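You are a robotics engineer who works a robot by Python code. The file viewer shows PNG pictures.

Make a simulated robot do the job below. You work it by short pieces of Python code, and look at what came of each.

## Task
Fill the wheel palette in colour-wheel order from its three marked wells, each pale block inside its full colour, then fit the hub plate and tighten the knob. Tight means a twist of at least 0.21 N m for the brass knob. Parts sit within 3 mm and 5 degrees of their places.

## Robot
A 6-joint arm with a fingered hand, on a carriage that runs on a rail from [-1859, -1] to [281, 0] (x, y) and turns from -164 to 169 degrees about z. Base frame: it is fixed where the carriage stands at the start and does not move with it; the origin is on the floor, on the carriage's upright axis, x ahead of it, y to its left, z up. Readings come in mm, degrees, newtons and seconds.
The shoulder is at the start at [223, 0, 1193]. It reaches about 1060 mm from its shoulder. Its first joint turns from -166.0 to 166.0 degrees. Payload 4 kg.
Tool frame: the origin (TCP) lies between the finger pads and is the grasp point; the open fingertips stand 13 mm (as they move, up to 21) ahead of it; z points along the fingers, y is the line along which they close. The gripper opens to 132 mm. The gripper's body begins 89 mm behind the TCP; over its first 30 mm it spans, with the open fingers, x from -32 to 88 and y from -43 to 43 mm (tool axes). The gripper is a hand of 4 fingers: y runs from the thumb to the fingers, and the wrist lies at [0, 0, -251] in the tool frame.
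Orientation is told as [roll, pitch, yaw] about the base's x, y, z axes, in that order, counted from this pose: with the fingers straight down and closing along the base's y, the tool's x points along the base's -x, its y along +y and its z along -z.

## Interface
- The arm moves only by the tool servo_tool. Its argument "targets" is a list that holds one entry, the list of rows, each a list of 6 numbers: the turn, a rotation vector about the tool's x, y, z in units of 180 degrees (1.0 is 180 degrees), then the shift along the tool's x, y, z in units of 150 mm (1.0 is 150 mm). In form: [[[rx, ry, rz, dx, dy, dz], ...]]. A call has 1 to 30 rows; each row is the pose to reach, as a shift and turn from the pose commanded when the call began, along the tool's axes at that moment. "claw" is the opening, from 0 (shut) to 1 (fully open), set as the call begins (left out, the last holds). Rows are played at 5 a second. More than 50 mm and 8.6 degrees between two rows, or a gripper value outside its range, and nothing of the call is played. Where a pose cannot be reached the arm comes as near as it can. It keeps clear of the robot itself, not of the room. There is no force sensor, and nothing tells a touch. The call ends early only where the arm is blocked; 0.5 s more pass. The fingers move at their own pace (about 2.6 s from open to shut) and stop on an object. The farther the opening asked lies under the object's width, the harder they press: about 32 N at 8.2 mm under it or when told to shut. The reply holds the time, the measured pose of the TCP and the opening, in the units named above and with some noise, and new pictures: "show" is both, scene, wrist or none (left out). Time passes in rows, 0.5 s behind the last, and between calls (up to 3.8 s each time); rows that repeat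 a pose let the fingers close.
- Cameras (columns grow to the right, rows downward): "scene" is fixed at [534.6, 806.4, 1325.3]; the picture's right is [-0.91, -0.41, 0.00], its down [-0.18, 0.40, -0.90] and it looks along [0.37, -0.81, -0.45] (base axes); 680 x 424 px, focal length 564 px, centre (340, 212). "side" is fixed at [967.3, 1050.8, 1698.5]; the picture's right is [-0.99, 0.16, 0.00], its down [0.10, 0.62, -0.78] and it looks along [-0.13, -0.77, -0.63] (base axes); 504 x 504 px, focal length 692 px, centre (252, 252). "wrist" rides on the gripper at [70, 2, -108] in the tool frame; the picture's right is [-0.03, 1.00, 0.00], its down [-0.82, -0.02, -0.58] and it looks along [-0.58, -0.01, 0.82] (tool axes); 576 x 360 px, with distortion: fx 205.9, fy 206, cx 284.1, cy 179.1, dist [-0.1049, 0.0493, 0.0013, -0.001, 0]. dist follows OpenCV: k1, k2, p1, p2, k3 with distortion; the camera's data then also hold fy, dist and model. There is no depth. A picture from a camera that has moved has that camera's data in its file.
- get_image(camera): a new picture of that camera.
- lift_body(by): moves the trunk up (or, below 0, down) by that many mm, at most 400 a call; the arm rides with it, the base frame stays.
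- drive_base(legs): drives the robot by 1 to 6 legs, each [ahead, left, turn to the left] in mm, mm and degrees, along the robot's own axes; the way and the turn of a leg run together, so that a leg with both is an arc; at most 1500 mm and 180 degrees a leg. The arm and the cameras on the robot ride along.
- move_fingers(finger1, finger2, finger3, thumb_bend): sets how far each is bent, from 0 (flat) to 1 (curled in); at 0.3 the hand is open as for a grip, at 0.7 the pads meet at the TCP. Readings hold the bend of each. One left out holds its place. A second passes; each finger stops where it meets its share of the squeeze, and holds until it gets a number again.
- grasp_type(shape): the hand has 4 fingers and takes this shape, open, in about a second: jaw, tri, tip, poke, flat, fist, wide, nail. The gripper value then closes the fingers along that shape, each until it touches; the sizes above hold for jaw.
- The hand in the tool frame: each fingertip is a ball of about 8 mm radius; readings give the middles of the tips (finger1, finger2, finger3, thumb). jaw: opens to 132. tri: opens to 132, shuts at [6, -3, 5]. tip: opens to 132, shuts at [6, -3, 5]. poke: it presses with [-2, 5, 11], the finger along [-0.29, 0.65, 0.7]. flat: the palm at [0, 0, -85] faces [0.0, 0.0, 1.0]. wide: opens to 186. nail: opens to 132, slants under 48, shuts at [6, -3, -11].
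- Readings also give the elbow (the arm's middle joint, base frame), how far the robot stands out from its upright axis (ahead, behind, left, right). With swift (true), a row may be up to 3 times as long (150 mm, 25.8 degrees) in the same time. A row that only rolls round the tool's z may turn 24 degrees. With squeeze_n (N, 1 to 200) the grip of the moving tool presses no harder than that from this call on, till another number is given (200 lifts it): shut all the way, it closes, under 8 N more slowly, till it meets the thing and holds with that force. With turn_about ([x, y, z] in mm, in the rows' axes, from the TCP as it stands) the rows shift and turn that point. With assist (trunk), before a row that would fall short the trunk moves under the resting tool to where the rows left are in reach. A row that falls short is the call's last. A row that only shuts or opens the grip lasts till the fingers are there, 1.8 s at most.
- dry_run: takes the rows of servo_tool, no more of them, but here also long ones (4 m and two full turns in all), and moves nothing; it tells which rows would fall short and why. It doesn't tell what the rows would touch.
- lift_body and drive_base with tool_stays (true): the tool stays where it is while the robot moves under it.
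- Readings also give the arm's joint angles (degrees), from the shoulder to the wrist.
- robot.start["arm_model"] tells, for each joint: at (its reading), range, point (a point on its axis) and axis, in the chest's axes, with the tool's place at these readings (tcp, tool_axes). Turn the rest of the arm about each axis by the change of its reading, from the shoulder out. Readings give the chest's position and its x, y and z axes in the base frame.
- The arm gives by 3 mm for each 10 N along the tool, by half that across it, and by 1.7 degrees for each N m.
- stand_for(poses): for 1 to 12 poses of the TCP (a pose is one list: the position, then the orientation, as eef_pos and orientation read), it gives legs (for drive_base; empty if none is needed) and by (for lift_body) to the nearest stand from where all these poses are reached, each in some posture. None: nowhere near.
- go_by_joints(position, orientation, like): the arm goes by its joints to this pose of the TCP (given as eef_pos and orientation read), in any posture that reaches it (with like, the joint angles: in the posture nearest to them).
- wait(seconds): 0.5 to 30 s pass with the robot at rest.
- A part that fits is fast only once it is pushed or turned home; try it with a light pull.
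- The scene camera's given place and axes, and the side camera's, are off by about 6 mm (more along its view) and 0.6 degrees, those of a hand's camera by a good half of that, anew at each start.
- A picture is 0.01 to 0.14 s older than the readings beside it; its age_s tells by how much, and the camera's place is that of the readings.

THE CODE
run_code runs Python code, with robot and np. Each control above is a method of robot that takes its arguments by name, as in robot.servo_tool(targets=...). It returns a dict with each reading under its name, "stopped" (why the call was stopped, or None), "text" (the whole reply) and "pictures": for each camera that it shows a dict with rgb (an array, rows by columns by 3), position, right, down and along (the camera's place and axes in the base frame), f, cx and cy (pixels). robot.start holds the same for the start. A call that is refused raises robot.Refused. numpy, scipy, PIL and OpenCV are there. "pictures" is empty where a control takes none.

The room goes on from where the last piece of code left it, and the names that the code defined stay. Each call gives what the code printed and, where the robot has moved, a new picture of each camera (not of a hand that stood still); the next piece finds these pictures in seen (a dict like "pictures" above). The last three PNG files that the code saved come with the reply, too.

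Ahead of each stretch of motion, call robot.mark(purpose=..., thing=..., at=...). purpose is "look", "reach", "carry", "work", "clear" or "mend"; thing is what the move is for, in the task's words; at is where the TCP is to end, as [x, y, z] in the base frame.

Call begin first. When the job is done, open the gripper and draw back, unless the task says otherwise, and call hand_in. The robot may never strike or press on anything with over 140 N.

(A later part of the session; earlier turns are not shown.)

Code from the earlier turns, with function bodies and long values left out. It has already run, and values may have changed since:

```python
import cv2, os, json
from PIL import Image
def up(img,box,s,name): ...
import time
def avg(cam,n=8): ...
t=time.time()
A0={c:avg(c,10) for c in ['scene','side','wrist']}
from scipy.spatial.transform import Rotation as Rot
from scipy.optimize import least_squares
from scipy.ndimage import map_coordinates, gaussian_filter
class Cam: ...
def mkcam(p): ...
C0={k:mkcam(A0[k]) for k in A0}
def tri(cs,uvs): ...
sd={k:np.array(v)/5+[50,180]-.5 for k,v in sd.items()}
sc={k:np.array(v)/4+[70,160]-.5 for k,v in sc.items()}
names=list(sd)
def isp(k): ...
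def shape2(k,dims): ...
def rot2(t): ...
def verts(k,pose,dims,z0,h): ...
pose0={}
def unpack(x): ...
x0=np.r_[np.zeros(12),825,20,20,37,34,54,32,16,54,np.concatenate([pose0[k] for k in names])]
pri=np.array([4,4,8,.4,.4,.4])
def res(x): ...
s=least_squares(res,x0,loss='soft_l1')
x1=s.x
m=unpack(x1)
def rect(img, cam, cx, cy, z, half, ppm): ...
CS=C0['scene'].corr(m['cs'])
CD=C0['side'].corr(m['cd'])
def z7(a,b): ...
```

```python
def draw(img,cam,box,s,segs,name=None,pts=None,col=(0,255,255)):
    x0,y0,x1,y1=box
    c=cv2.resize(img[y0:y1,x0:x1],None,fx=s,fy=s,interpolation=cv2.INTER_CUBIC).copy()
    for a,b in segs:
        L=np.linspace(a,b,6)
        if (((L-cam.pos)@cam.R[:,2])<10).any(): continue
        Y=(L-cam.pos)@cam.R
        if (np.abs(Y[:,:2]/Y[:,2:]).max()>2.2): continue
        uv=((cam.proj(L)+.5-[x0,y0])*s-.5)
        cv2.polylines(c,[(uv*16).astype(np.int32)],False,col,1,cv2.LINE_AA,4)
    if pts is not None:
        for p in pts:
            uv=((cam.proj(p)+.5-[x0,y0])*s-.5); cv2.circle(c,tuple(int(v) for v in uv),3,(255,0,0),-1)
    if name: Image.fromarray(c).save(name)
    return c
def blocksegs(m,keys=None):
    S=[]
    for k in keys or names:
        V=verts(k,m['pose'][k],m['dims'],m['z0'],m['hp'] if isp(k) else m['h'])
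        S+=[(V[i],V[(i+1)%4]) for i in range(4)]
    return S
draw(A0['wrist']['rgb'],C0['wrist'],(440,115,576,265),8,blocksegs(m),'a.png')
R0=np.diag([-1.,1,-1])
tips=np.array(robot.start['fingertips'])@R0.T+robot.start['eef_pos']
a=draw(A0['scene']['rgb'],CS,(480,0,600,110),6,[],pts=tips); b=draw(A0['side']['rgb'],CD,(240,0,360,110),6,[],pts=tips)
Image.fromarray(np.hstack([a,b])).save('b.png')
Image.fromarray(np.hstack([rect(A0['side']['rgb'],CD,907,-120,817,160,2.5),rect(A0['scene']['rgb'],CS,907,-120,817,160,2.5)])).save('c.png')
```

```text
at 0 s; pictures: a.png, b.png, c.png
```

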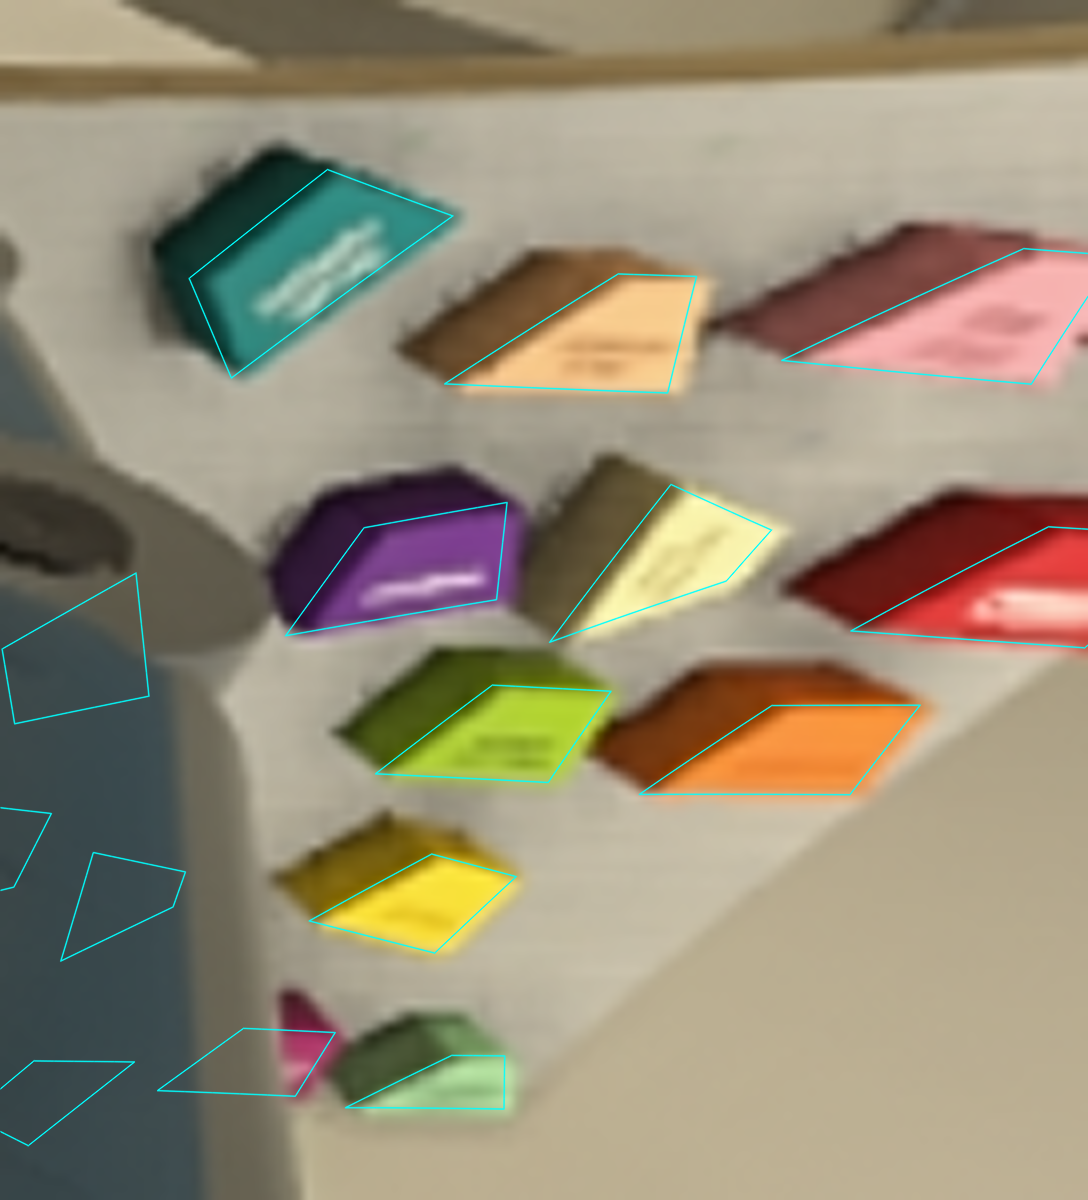

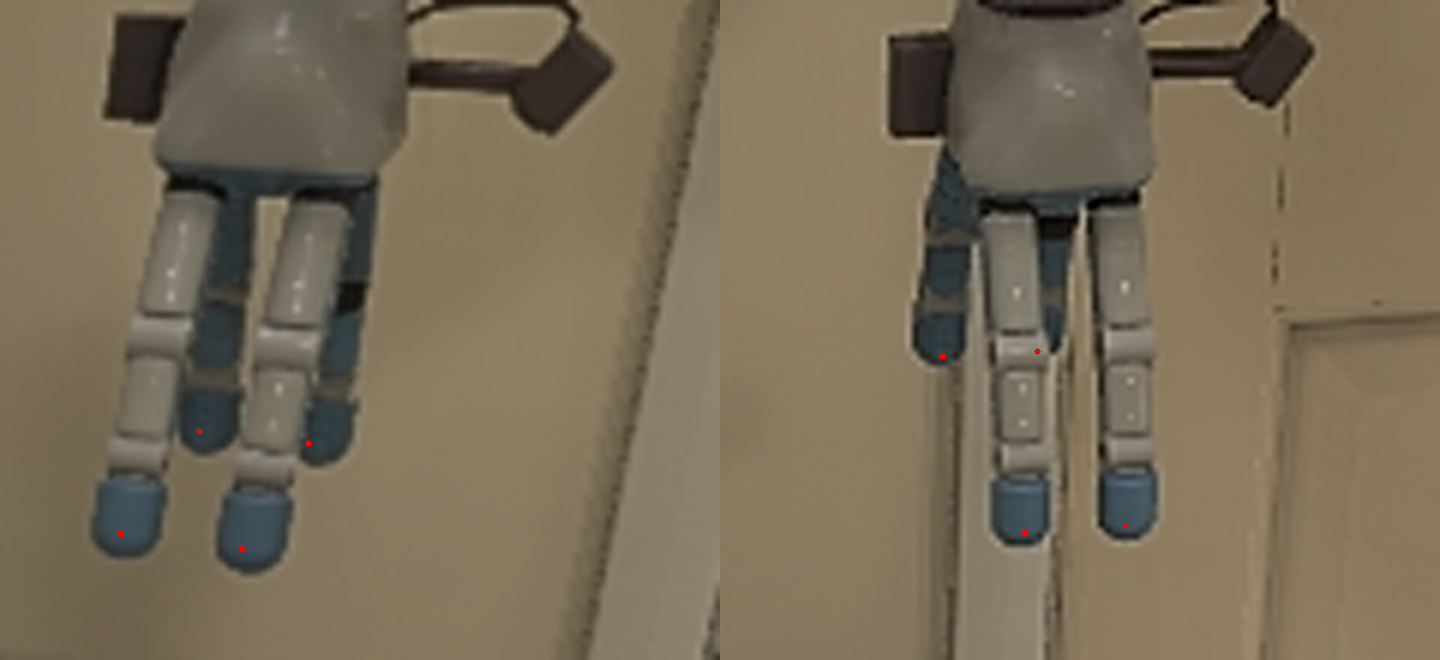

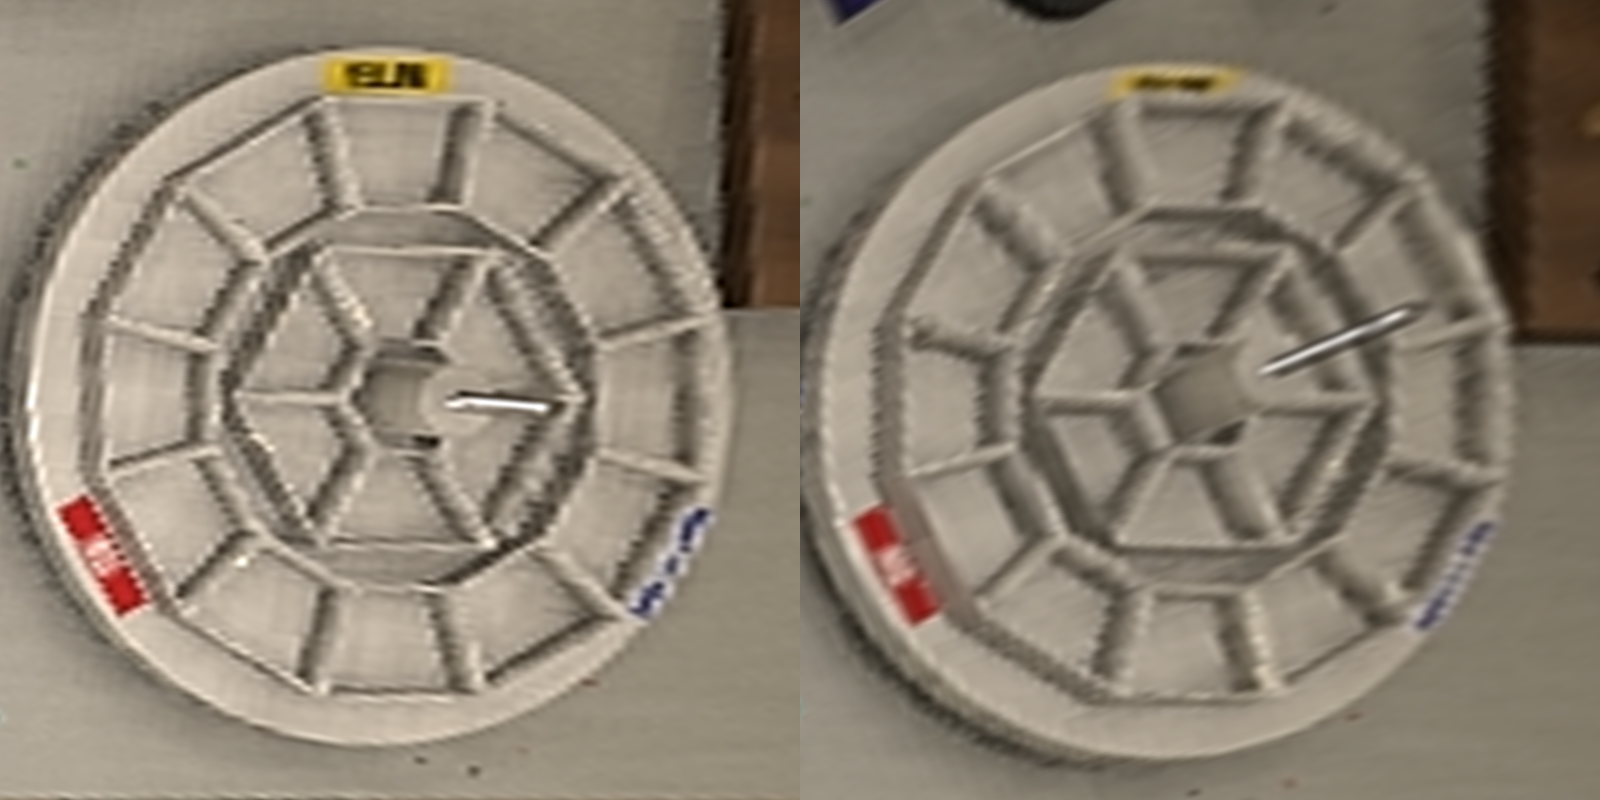

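```python
def prism_hit(V,o,X,shrink=0.3):
    # does segment o->X (N,3) pass through convex prism V (top4,bottom4)?
    c=V.mean(0); pl=[(np.array([0,0,1.]),V[0]),(np.array([0,0,-1.]),V[4])]
    n=np.cross(V[1]-V[0],V[2]-V[1]); n/=np.linalg.norm(n); pl=[(n,V[0]),(-n,V[4])]
    for i in range(4):
        e=V[(i+1)%4]-V[i]; q=np.cross(e,n); pl.append((q/np.linalg.norm(q),V[i]))
    t0=np.zeros(len(X)); t1=np.ones(len(X)); D=X-o
    for q,p in pl:
        den=D@q; num=(p-o)@q-shrink
        with np.errstate(divide='ignore',invalid='ignore'): t=num/den
        t0=np.where(den<0,np.maximum(t0,t),t0); t1=np.where(den>0,np.minimum(t1,t),t1)
    return t0<t1
def vis_edges(V,o):
    n=np.cross(V[1]-V[0],V[2]-V[1]); n/=np.linalg.norm(n)
    f=[]
    for i in range(4):
        q=np.cross(V[(i+1)%4]-V[i],n); q/=np.linalg.norm(q); d=o-(V[i]+V[(i+1)%4])/2; f.append(q@d/np.linalg.norm(d))
    E=[]
    for i in range(4):
        j=(i+1)%4
        if f[i]>0.15: E+=[(i,j,1.),(i+4,j+4,.6)]
        elif f[i]<-0.02: E.append((i,j,1.))
        a,b=f[i-1],f[i]
        if max(a,b)>0.15 and (min(a,b)<-0.02 or min(a,b)>.15): E.append((i,i+4,.7))
    return E
def edge_find(img,uv,nrm,w=2.5,thr=6,tang=.7):
    ts=np.arange(-w-1,w+1.01,.25); tg=np.stack([-nrm[:,1],nrm[:,0]],1)
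    pr=0
    for o in (-tang,0,tang):
        P=uv[:,None]+nrm[:,None]*ts[None,:,None]+o*tg[:,None]
        pr=pr+cv2.remap(img,P[...,0].astype(np.float32),P[...,1].astype(np.float32),cv2.INTER_CUBIC)/3
    g=np.linalg.norm(pr[:,4:]-pr[:,:-4],axis=2); tc=ts[2:-2]
    g=gaussian_filter(g,(0,1.2))
    i=np.argmax(g*np.exp(-(tc/(1.5*w))**2),1); out=np.zeros(len(uv)); ok=np.zeros(len(uv),bool)
    for n,j in enumerate(i):
        while 0<j<len(tc)-1 and g[n,j+1]>g[n,j]: j+=1
        while 0<j<len(tc)-1 and g[n,j-1]>g[n,j]: j-=1
        if 0<j<len(tc)-1 and g[n,j]>thr:
            a,b,c=g[n,j-1:j+2]; out[n]=tc[j]+.25*.5*(a-c)/(a-2*b+c-1e-9); ok[n]=True
    return out,ok
def measure(img,cam,V,others=(),mask=None,w=2.5,step=1.5,occl=None,bottom=True):
    # returns arrays: i,j,t,uv,normal,weight
    O=[]; H,W=img.shape[:2]
    Y=(V-cam.pos)@cam.R
    if (Y[:,2]<20).any() or np.abs(Y[:,:2]/Y[:,2:]).max()>2.0: return None
    for i,j,wt in vis_edges(V,cam.pos):
        if not bottom and j>=4: continue
        a,b=cam.proj(V[[i,j]]); L=np.linalg.norm(b-a)
        if L<5: continue
        t=np.arange(2,L-2+1e-6,step)/L; X=V[i]+t[:,None]*(V[j]-V[i]); uv=cam.proj(X)
        d=cam.proj(X+(V[j]-V[i])*.01)-uv; d/=np.linalg.norm(d,axis=1,keepdims=True); nr=np.stack([-d[:,1],d[:,0]],1)
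        ok=(uv[:,0]>4)&(uv[:,0]<W-5)&(uv[:,1]>4)&(uv[:,1]<H-5)
        for U in others: ok&=~prism_hit(U,cam.pos,X,-1.5)
        if occl is not None: ok&=~occl(cam.pos,X)
        if mask is not None: ok&=~mask[np.clip(uv[:,1].round().astype(int),0,H-1),np.clip(uv[:,0].round().astype(int),0,W-1)]
        if not ok.any(): continue
        o,k2=edge_find(img,uv[ok],nr[ok],w)
        for tt,u,n,oo,kk in zip(t[ok],uv[ok],nr[ok],o,k2):
            if kk: O.append((i,j,tt,*(u+n*oo),*n,wt))
    return np.array(O) if O else None
def eres(O,cam,V):
    X=V[O[:,0].astype(int)]*(1-O[:,2:3])+V[O[:,1].astype(int)]*O[:,2:3]
    return ((cam.proj(X)-O[:,3:5])*O[:,5:7]).sum(1)*O[:,7]
wm=np.zeros((360,576),np.uint8); cv2.fillPoly(wm,[np.array([(370,110),(440,115),(456,165),(478,185),(478,300),(370,300)])],1); wm=wm>0
def unpack(x):
    return dict(cs=x[0:6],cd=x[6:12],z0=x[12],h=x[13],hp=x[14],dims=x[15:21],pose={k:x[21+3*i:24+3*i] for i,k in enumerate(names)},cw=x[75:81])
def allV(m): return {k:verts(k,m['pose'][k],m['dims'],m['z0'],m['hp'] if isp(k) else m['h']) for k in names}
def cams(m): return {'scene':C0['scene'].corr(m['cs']),'side':C0['side'].corr(m['cd']),'wrist':C0['wrist'].corr(m['cw'])}
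x=np.r_[x1,0,0,0,0,-.2,0]
priw=np.array([2.5,2.5,4,.25,.25,.25])
for it in range(4):
    m=unpack(x); Vs=allV(m); cs=cams(m); OB=[]
    for c in cs:
        for k in names:
            O=measure(A0[c]['img'],cs[c],Vs[k],[Vs[q] for q in names if q!=k],wm if c=='wrist' else None,w=3 if it==0 else 1.8)
            if O is not None: OB.append((c,k,O))
    def res(x):
        m=unpack(x); Vs=allV(m); cs=cams(m)
        return np.concatenate([m['cs']/pri,m['cd']/pri,m['cw']/priw]+[eres(O,cs[c],Vs[k])/.6 for c,k,O in OB])
    s=least_squares(res,x,loss='cauchy',f_scale=.7); x=s.x
    print(it,len(s.fun),np.median(np.abs(s.fun))*.6,x[:21],x[75:])
m=unpack(x); cs=cams(m); CS,CD=cs['scene'],cs['side']
for k in names: print(k,m['pose'][k])
print('back edge',CD.plane(np.array([(62,440),(68,340),(76,205)]),m['z0']),CS.plane(np.array([(72,329),(180,247),(275,177)]),m['z0']),cs['wrist'].plane(np.array([(310,257),(370,257),(503,254)]),m['z0']))
print('front',CD.plane(np.array([(323,411),(262,200)]),m['z0']))
draw(A0['side']['rgb'],CD,(50,250,330,440),5,blocksegs(m),'a.png');
up(A0['side']['rgb'],(40,180,140,470),5,'b.png')
up(A0['scene']['rgb'],(60,160,310,350),6,'c.png')
```

```text
0 3157 0.10343377798275478 [  0.84  -0.18  -8.12  -0.47   0.27  -0.41  -4.68  -1.42  -0.18  -0.21  -0.02  -0.38 803.9   20.35  20.29  37.7   34.09  54.7   32.03  19.26  56.4 ] [ 0.29 -0.39  1.16  0.03  0.29  0.  ]
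1 3129 0.0963915614687366 [  0.8    0.01  -7.83  -0.49   0.27  -0.38  -5.5   -1.75  -0.15  -0.24   0.01  -0.36 803.33  20.37  20.34  37.7   34.09  54.65  32.    19.33  56.42] [ 0.28 -0.33  1.18  0.05  0.26  0.01]
2 3126 0.09634759026194954 [  0.8    0.02  -7.81  -0.49   0.27  -0.37  -5.54  -1.77  -0.16  -0.25   0.01  -0.35 803.3   20.37  20.34  37.7   34.08  54.65  32.    19.33  56.41] [ 0.28 -0.33  1.19  0.05  0.25  0.01]
3 3126 0.09642747523093692 [  0.8    0.03  -7.8   -0.49   0.27  -0.37  -5.53  -1.79  -0.15  -0.25   0.01  -0.35 803.3   20.37  20.34  37.7   34.09  54.65  32.    19.33  56.41] [ 0.28 -0.33  1.17  0.06  0.25  0.01]
BP [1104.03   -3.06 -139.08]
pP [1091.42   85.45   19.81]
RO [990.11  85.41 -86.4 ]
B [907.52  79.79 119.47]
BG [776.59  77.12  55.58]
P [873.85 162.91  13.14]
pO [799.15 164.48  -3.49]
pB [1013.32  148.67  -75.09]
G [1123.68  168.39   71.13]
YG [939.63 227.64  -4.02]
pY [873.03 231.11 -83.81]
pR [796.73 241.49  -9.52]
RP [1105.82  240.6    -5.75]
Y [1017.66  247.99  -18.8 ]
O [946.53 309.27   0.23]
R [883.11 319.46  -7.01]
YO [796.65 315.37  -2.68]
pG [1118.65  317.51   -0.11]
back edge [[1153.54  369.62  803.3 ]
 [1153.7   156.82  803.3 ]
 [1154.22 -260.9   803.3 ]] [[1150.66  377.21  803.3 ]
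 [1159.44  122.84  803.3 ]
 [1165.61 -229.44  803.3 ]] [[1154.1  -240.87  803.3 ]
 [1165.28  -50.08  803.3 ]
 [1169.15  382.89  803.3 ]]
front [[ 744.37  378.19  803.3 ]
 [ 740.5  -217.    803.3 ]]
at 0 s; pictures: a.png, b.png, c.png
```

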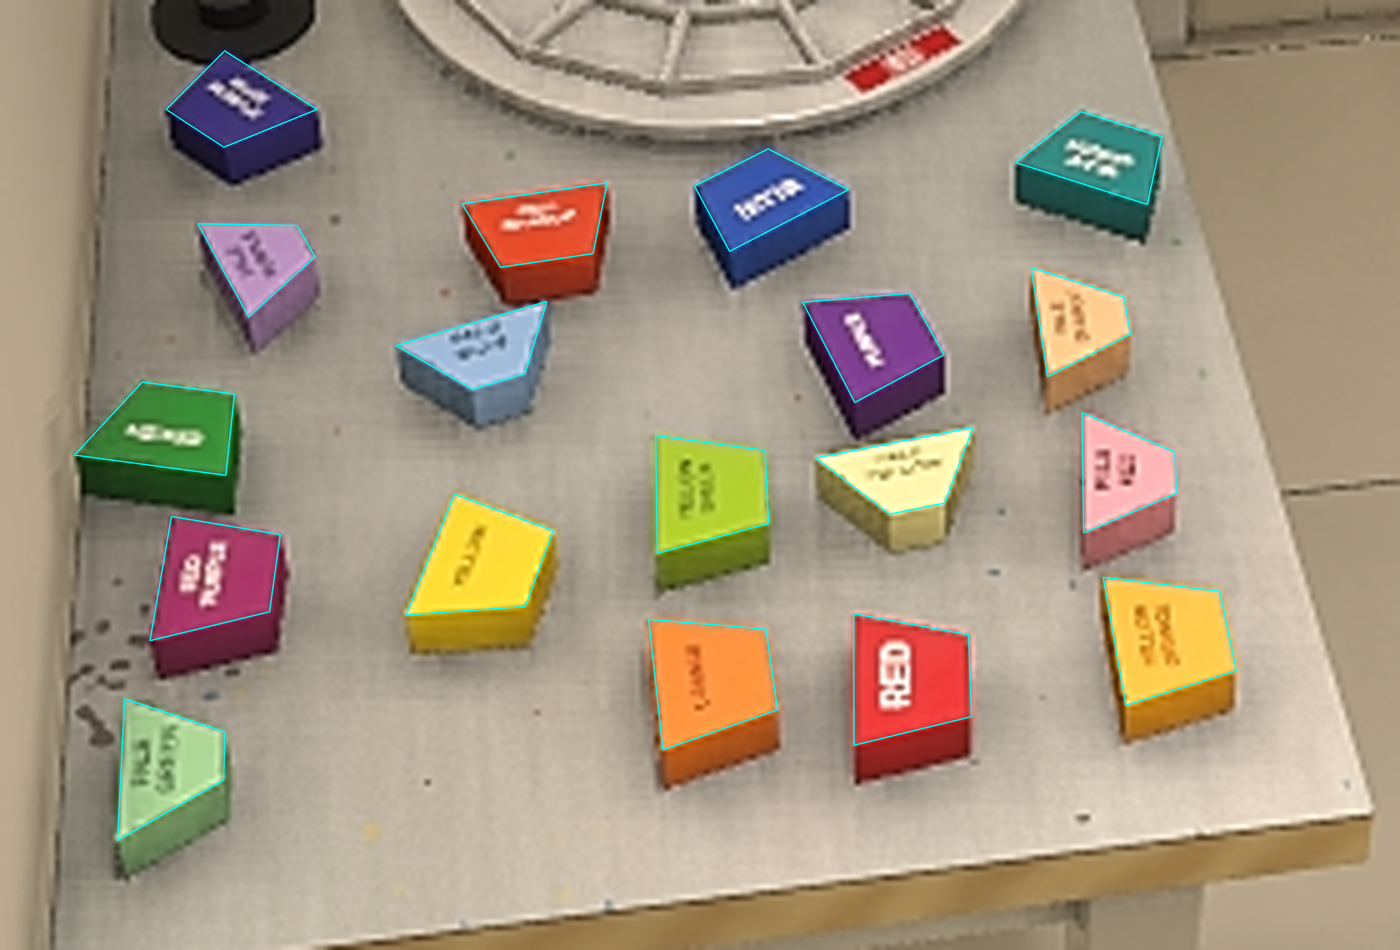

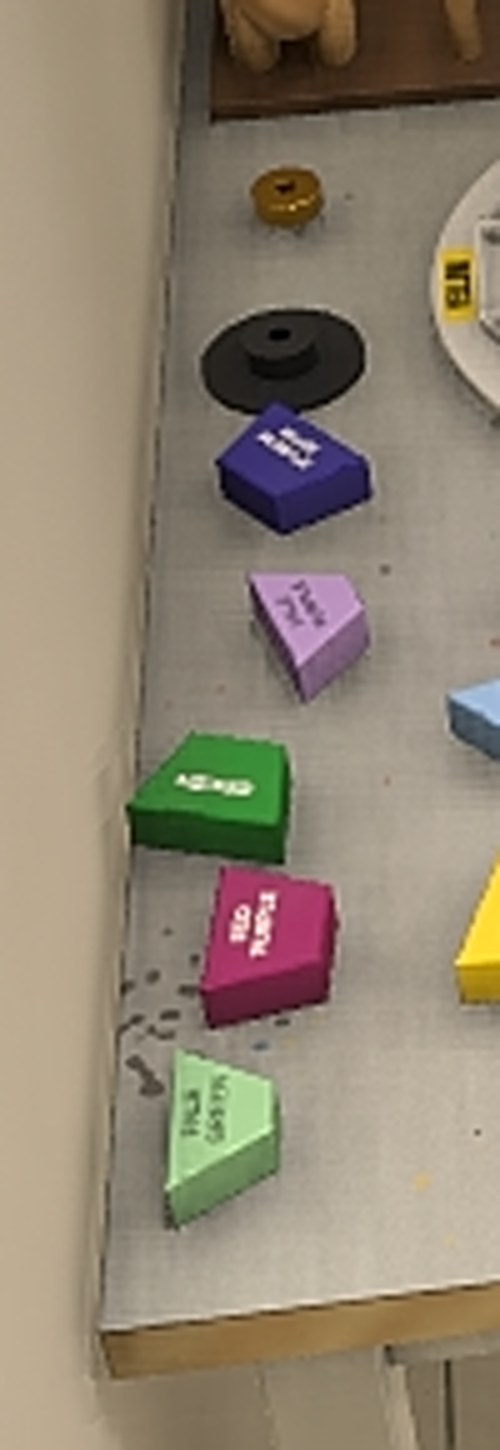

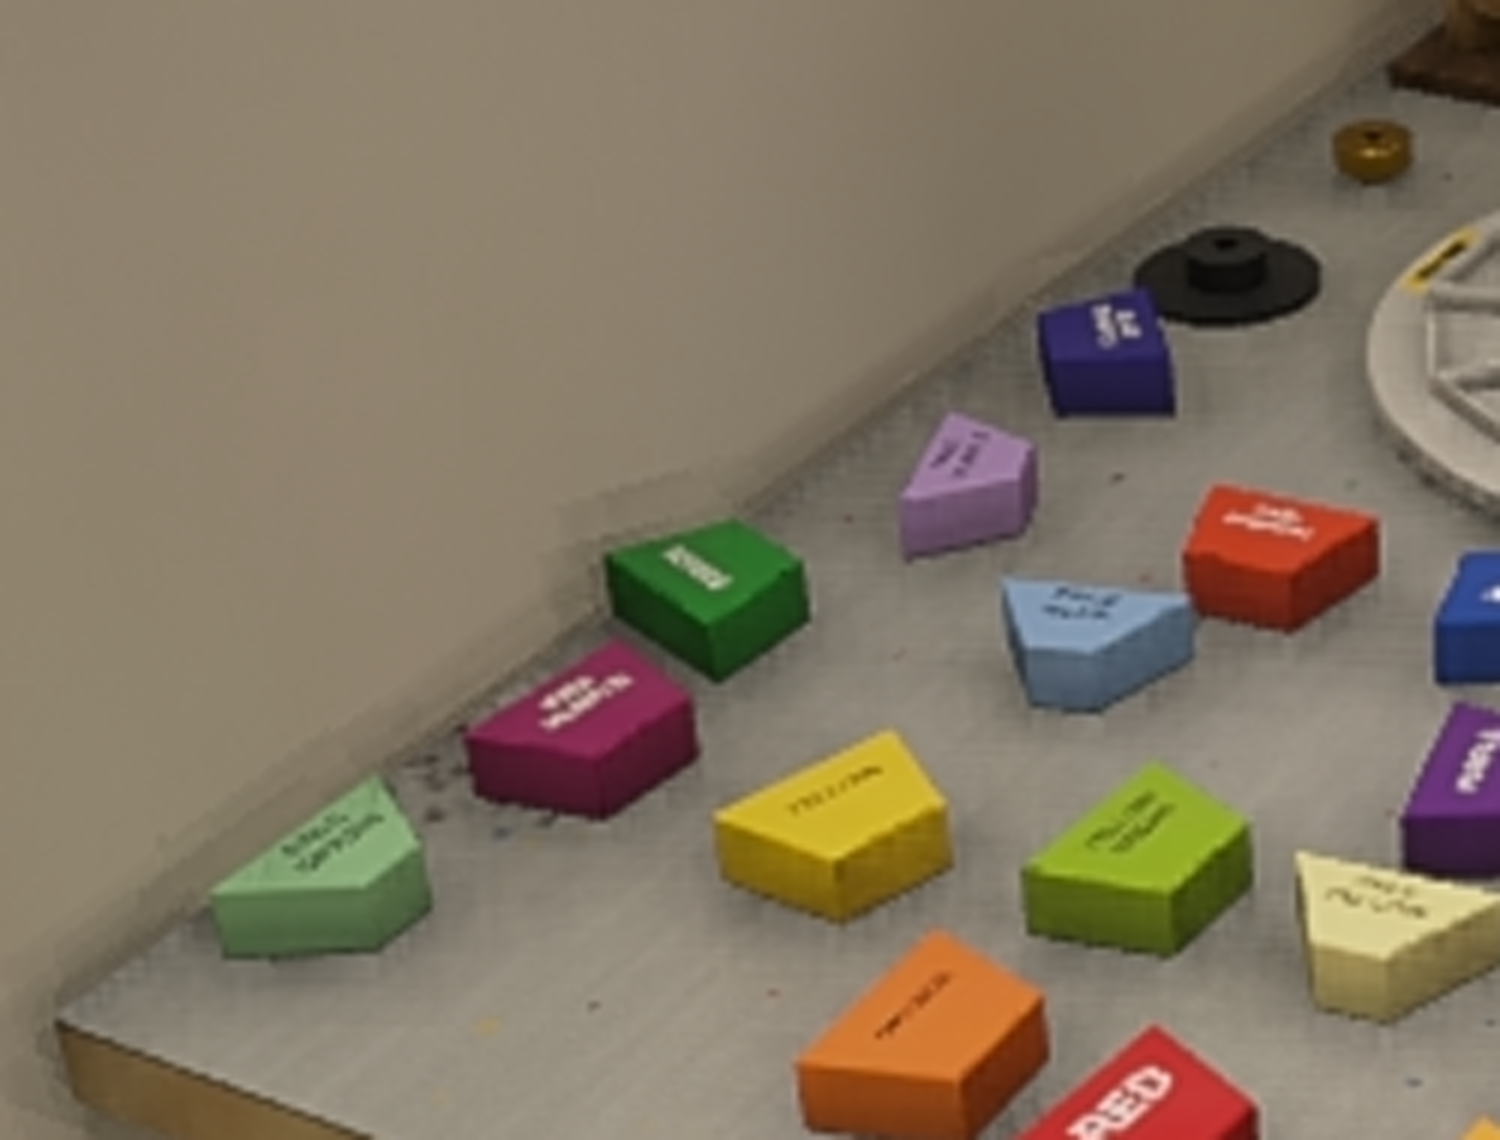

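```python
def enh(img,box,s,lo=None):
    x0,y0,x1,y1=box; c=img[y0:y1,x0:x1].astype(np.float32); a,b=np.percentile(c,[1,99]); c=np.clip((c-a)/(b-a),0,1)*255
    return cv2.resize(c,None,fx=s,fy=s,interpolation=cv2.INTER_CUBIC).clip(0,255).astype(np.uint8)
Image.fromarray(np.hstack([enh(A0['scene']['img'],(350,0,470,150),6),enh(A0['side']['img'],(40,0,160,150),6)])).save('a.png')
Image.fromarray(np.hstack([enh(A0['scene']['img'],(40,304,160,424),6),enh(A0['side']['img'],(20,384,140,504),6)])).save('b.png')
Image.fromarray(enh(A0['wrist']['img'],(0,150,200,360),5)).save('c.png')
```

```text
at 0 s; pictures: a.png, b.png, c.png
```

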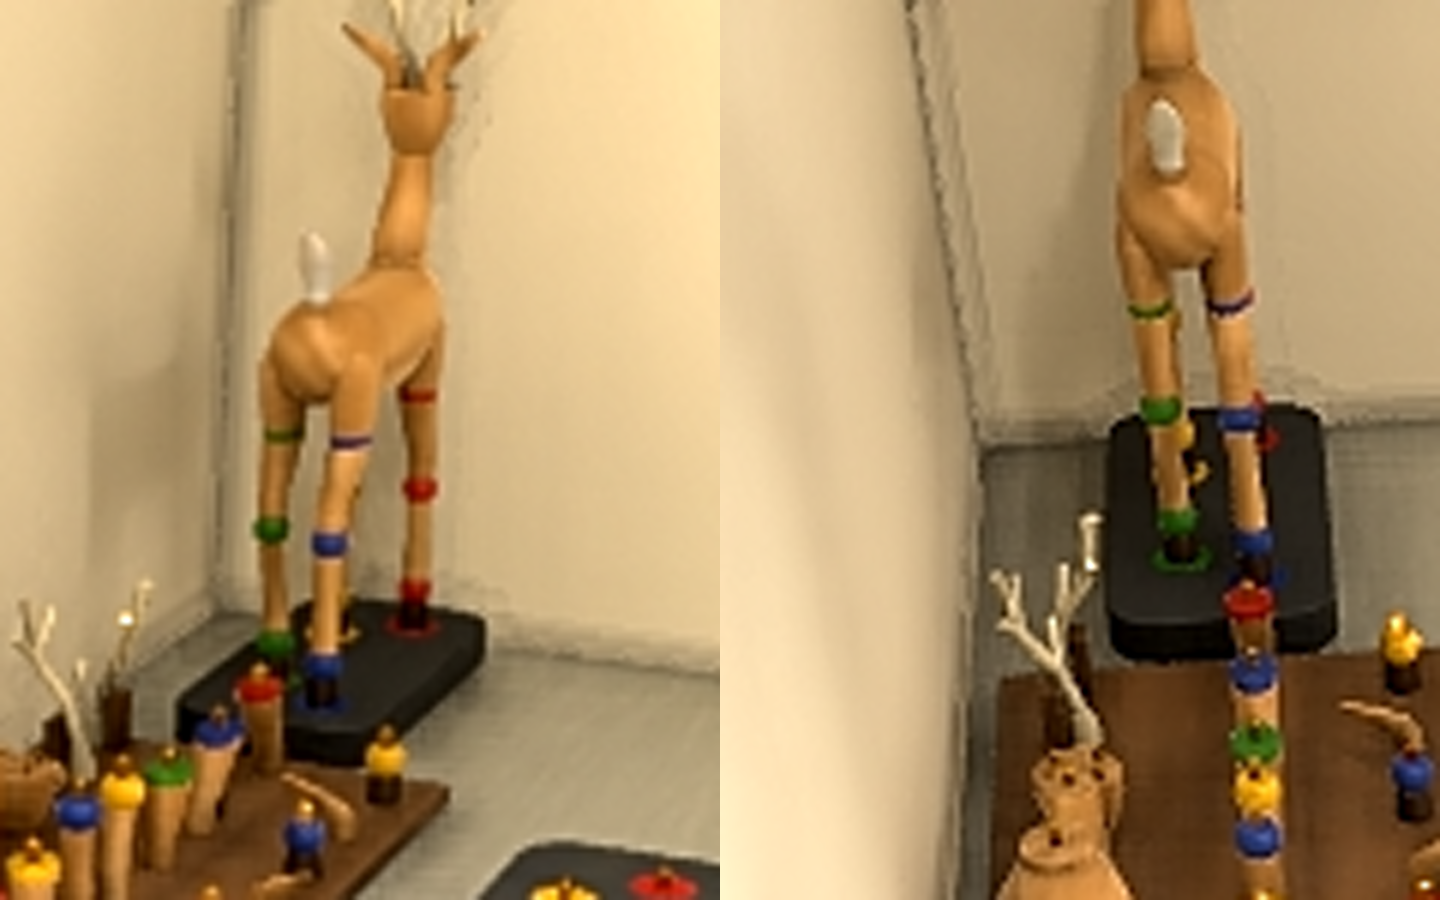

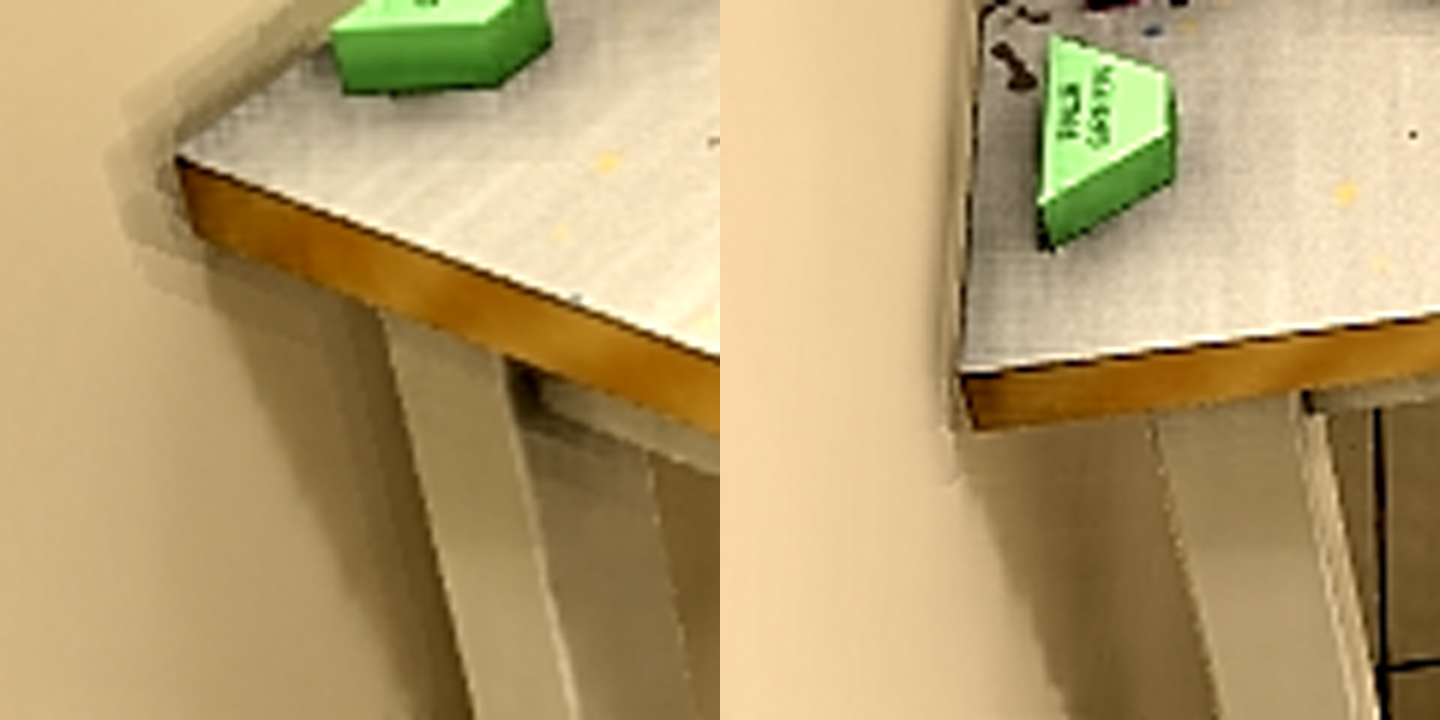

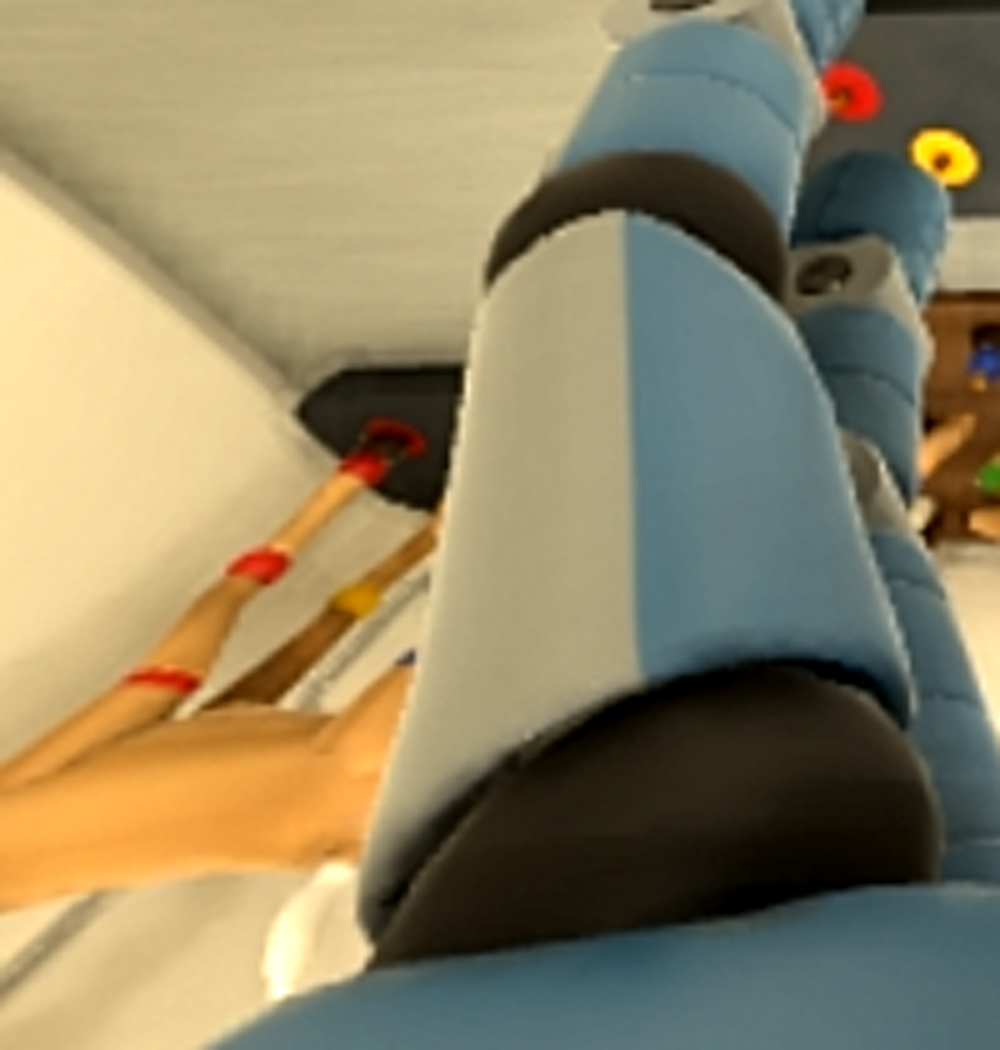

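```python
m0=m; x_start=x.copy()
def show(r): 
    print({k:r[k] for k in r if k not in('pictures','text','chest axes')})
robot.mark(purpose='reach',thing='blue block',at=[907,80,830])
r=robot.drive_base(legs=[[200,0,0]]); show(r)
r=robot.move_fingers(finger1=0.545,finger2=1.0,finger3=1.0,thumb_bend=0.545); show(r)
ps=[robot.get_image(camera='wrist')['pictures']['wrist'] for i in range(6)]
print(np.array([np.r_[p['position'],p['along']*100] for p in ps]))
```

```text
{'stopped': None, 'clock': 1.8, 'eef_pos': [864.1, -310.7, 1068.0], 'orientation': [0.0, 0.0, -0.1], 'width': 132.0, 'shape': 'jaw', 'bend': [0.3, 0.3, 0.3, 0.3], 'fingertips': [[17.7, 73.9, 5.0], [-17.8, 74.2, 4.5], [-18.0, -74.2, 4.8], [17.7, -74.2, 5.2]], 'joint angles': [35.0, 28.6, 0.0, 104.3, 0.0, 47.1, -125.0], 'elbow': [616.8, -134.9, 1544.7], 'trunk travel left (down, up)': [-508.0, 120.0], 'robot x, y, heading': [202.4, -1.7, -0.2], 'stands out': [729.0, 2289.0, 248.0, 393.0], 'chest position': [422.7, 0.2, 1193.5]}
{'stopped': None, 'clock': 3.0, 'eef_pos': [866.7, -311.8, 1068.5], 'orientation': [0.0, 0.0, -0.1], 'width': 58.9, 'shape': 'fingers', 'bend': [0.51, 0.68, 0.68, 0.54], 'fingertips': [[18.1, 39.4, 6.8], [-18.4, 11.1, 5.8], [-18.1, -10.6, 5.7], [18.1, -35.1, 6.6]], 'joint angles': [35.0, 28.6, 0.0, 104.4, 0.0, 47.1, -125.0], 'elbow': [616.8, -134.9, 1544.7], 'trunk travel left (down, up)': [-508.0, 120.0], 'robot x, y, heading': [202.4, -1.5, -0.0], 'stands out': [729.0, 2289.0, 248.0, 379.0], 'chest position': [422.8, -0.2, 1193.1]}
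[[ 795.8  -309.8  1177.1    57.73   -1.6   -81.64]
 [ 795.8  -309.8  1177.1    57.73   -1.6   -81.64]
 [ 795.8  -309.8  1177.1    57.73   -1.6   -81.64]
 [ 795.8  -309.8  1177.1    57.73   -1.6   -81.64]
 [ 795.8  -309.8  1177.1    57.73   -1.6   -81.64]
 [ 795.8  -309.8  1177.1    57.73   -1.6   -81.64]]
at 3 s; pictures: scene, wrist, side
```

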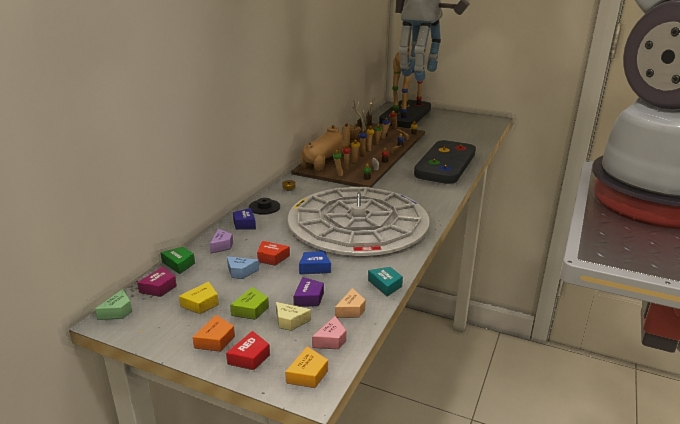

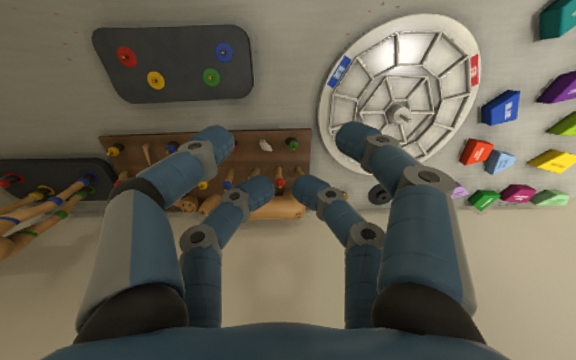

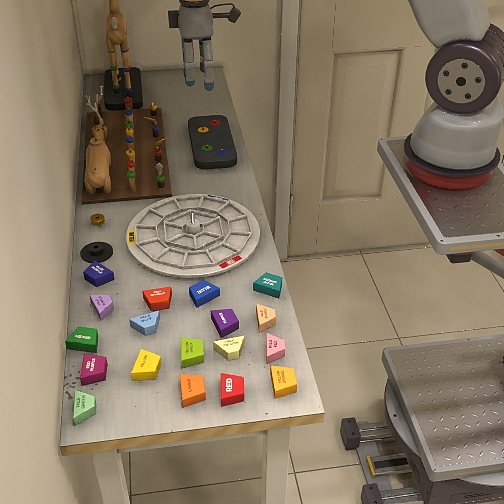

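```python
print(r['text'])
print(seen['wrist']['position'],seen['wrist']['along'])
A1={c:avg(c,n) for c,n in [('scene',3),('side',3),('wrist',10)]}
print(A1['wrist']['position'])
up(A1['wrist']['rgb'],(60,90,500,360),3.4,'a.png')
Image.fromarray(np.hstack([enh(A1['scene']['img'],(380,0,480,100),7),enh(A1['side']['img'],(155,0,255,100),7)])).save('b.png')
up(A1['wrist']['rgb'],(305,0,500,195),6,'c.png')
```

```text
clock: 3.0
eef_pos: [866.7, -311.8, 1068.5]
orientation: [0.0, 0.0, -0.1]
width: 58.9
shape: fingers
bend: [0.51, 0.68, 0.68, 0.54]
fingertips: [[18.1, 39.4, 6.8], [-18.4, 11.1, 5.8], [-18.1, -10.6, 5.7], [18.1, -35.1, 6.6]]
joint angles: [35.0, 28.6, 0.0, 104.4, 0.0, 47.1, -125.0]
elbow: [616.8, -134.9, 1544.7]
trunk travel left (down, up): [-508.0, 120.0]
robot x, y, heading: [202.4, -1.5, -0.0]
stands out: [729.0, 2289.0, 248.0, 379.0]
chest position: [422.8, -0.2, 1193.1]
chest axes: [[1.0, -0.0015, 0.0], [0.0015, 1.0, 0.0], [0.0, 0.0, 1.0]]
[ 795.8 -309.8 1177.1] [ 0.58 -0.02 -0.82]
[ 795.8 -309.8 1177.1]
at 3 s; pictures: a.png, b.png, c.png
```

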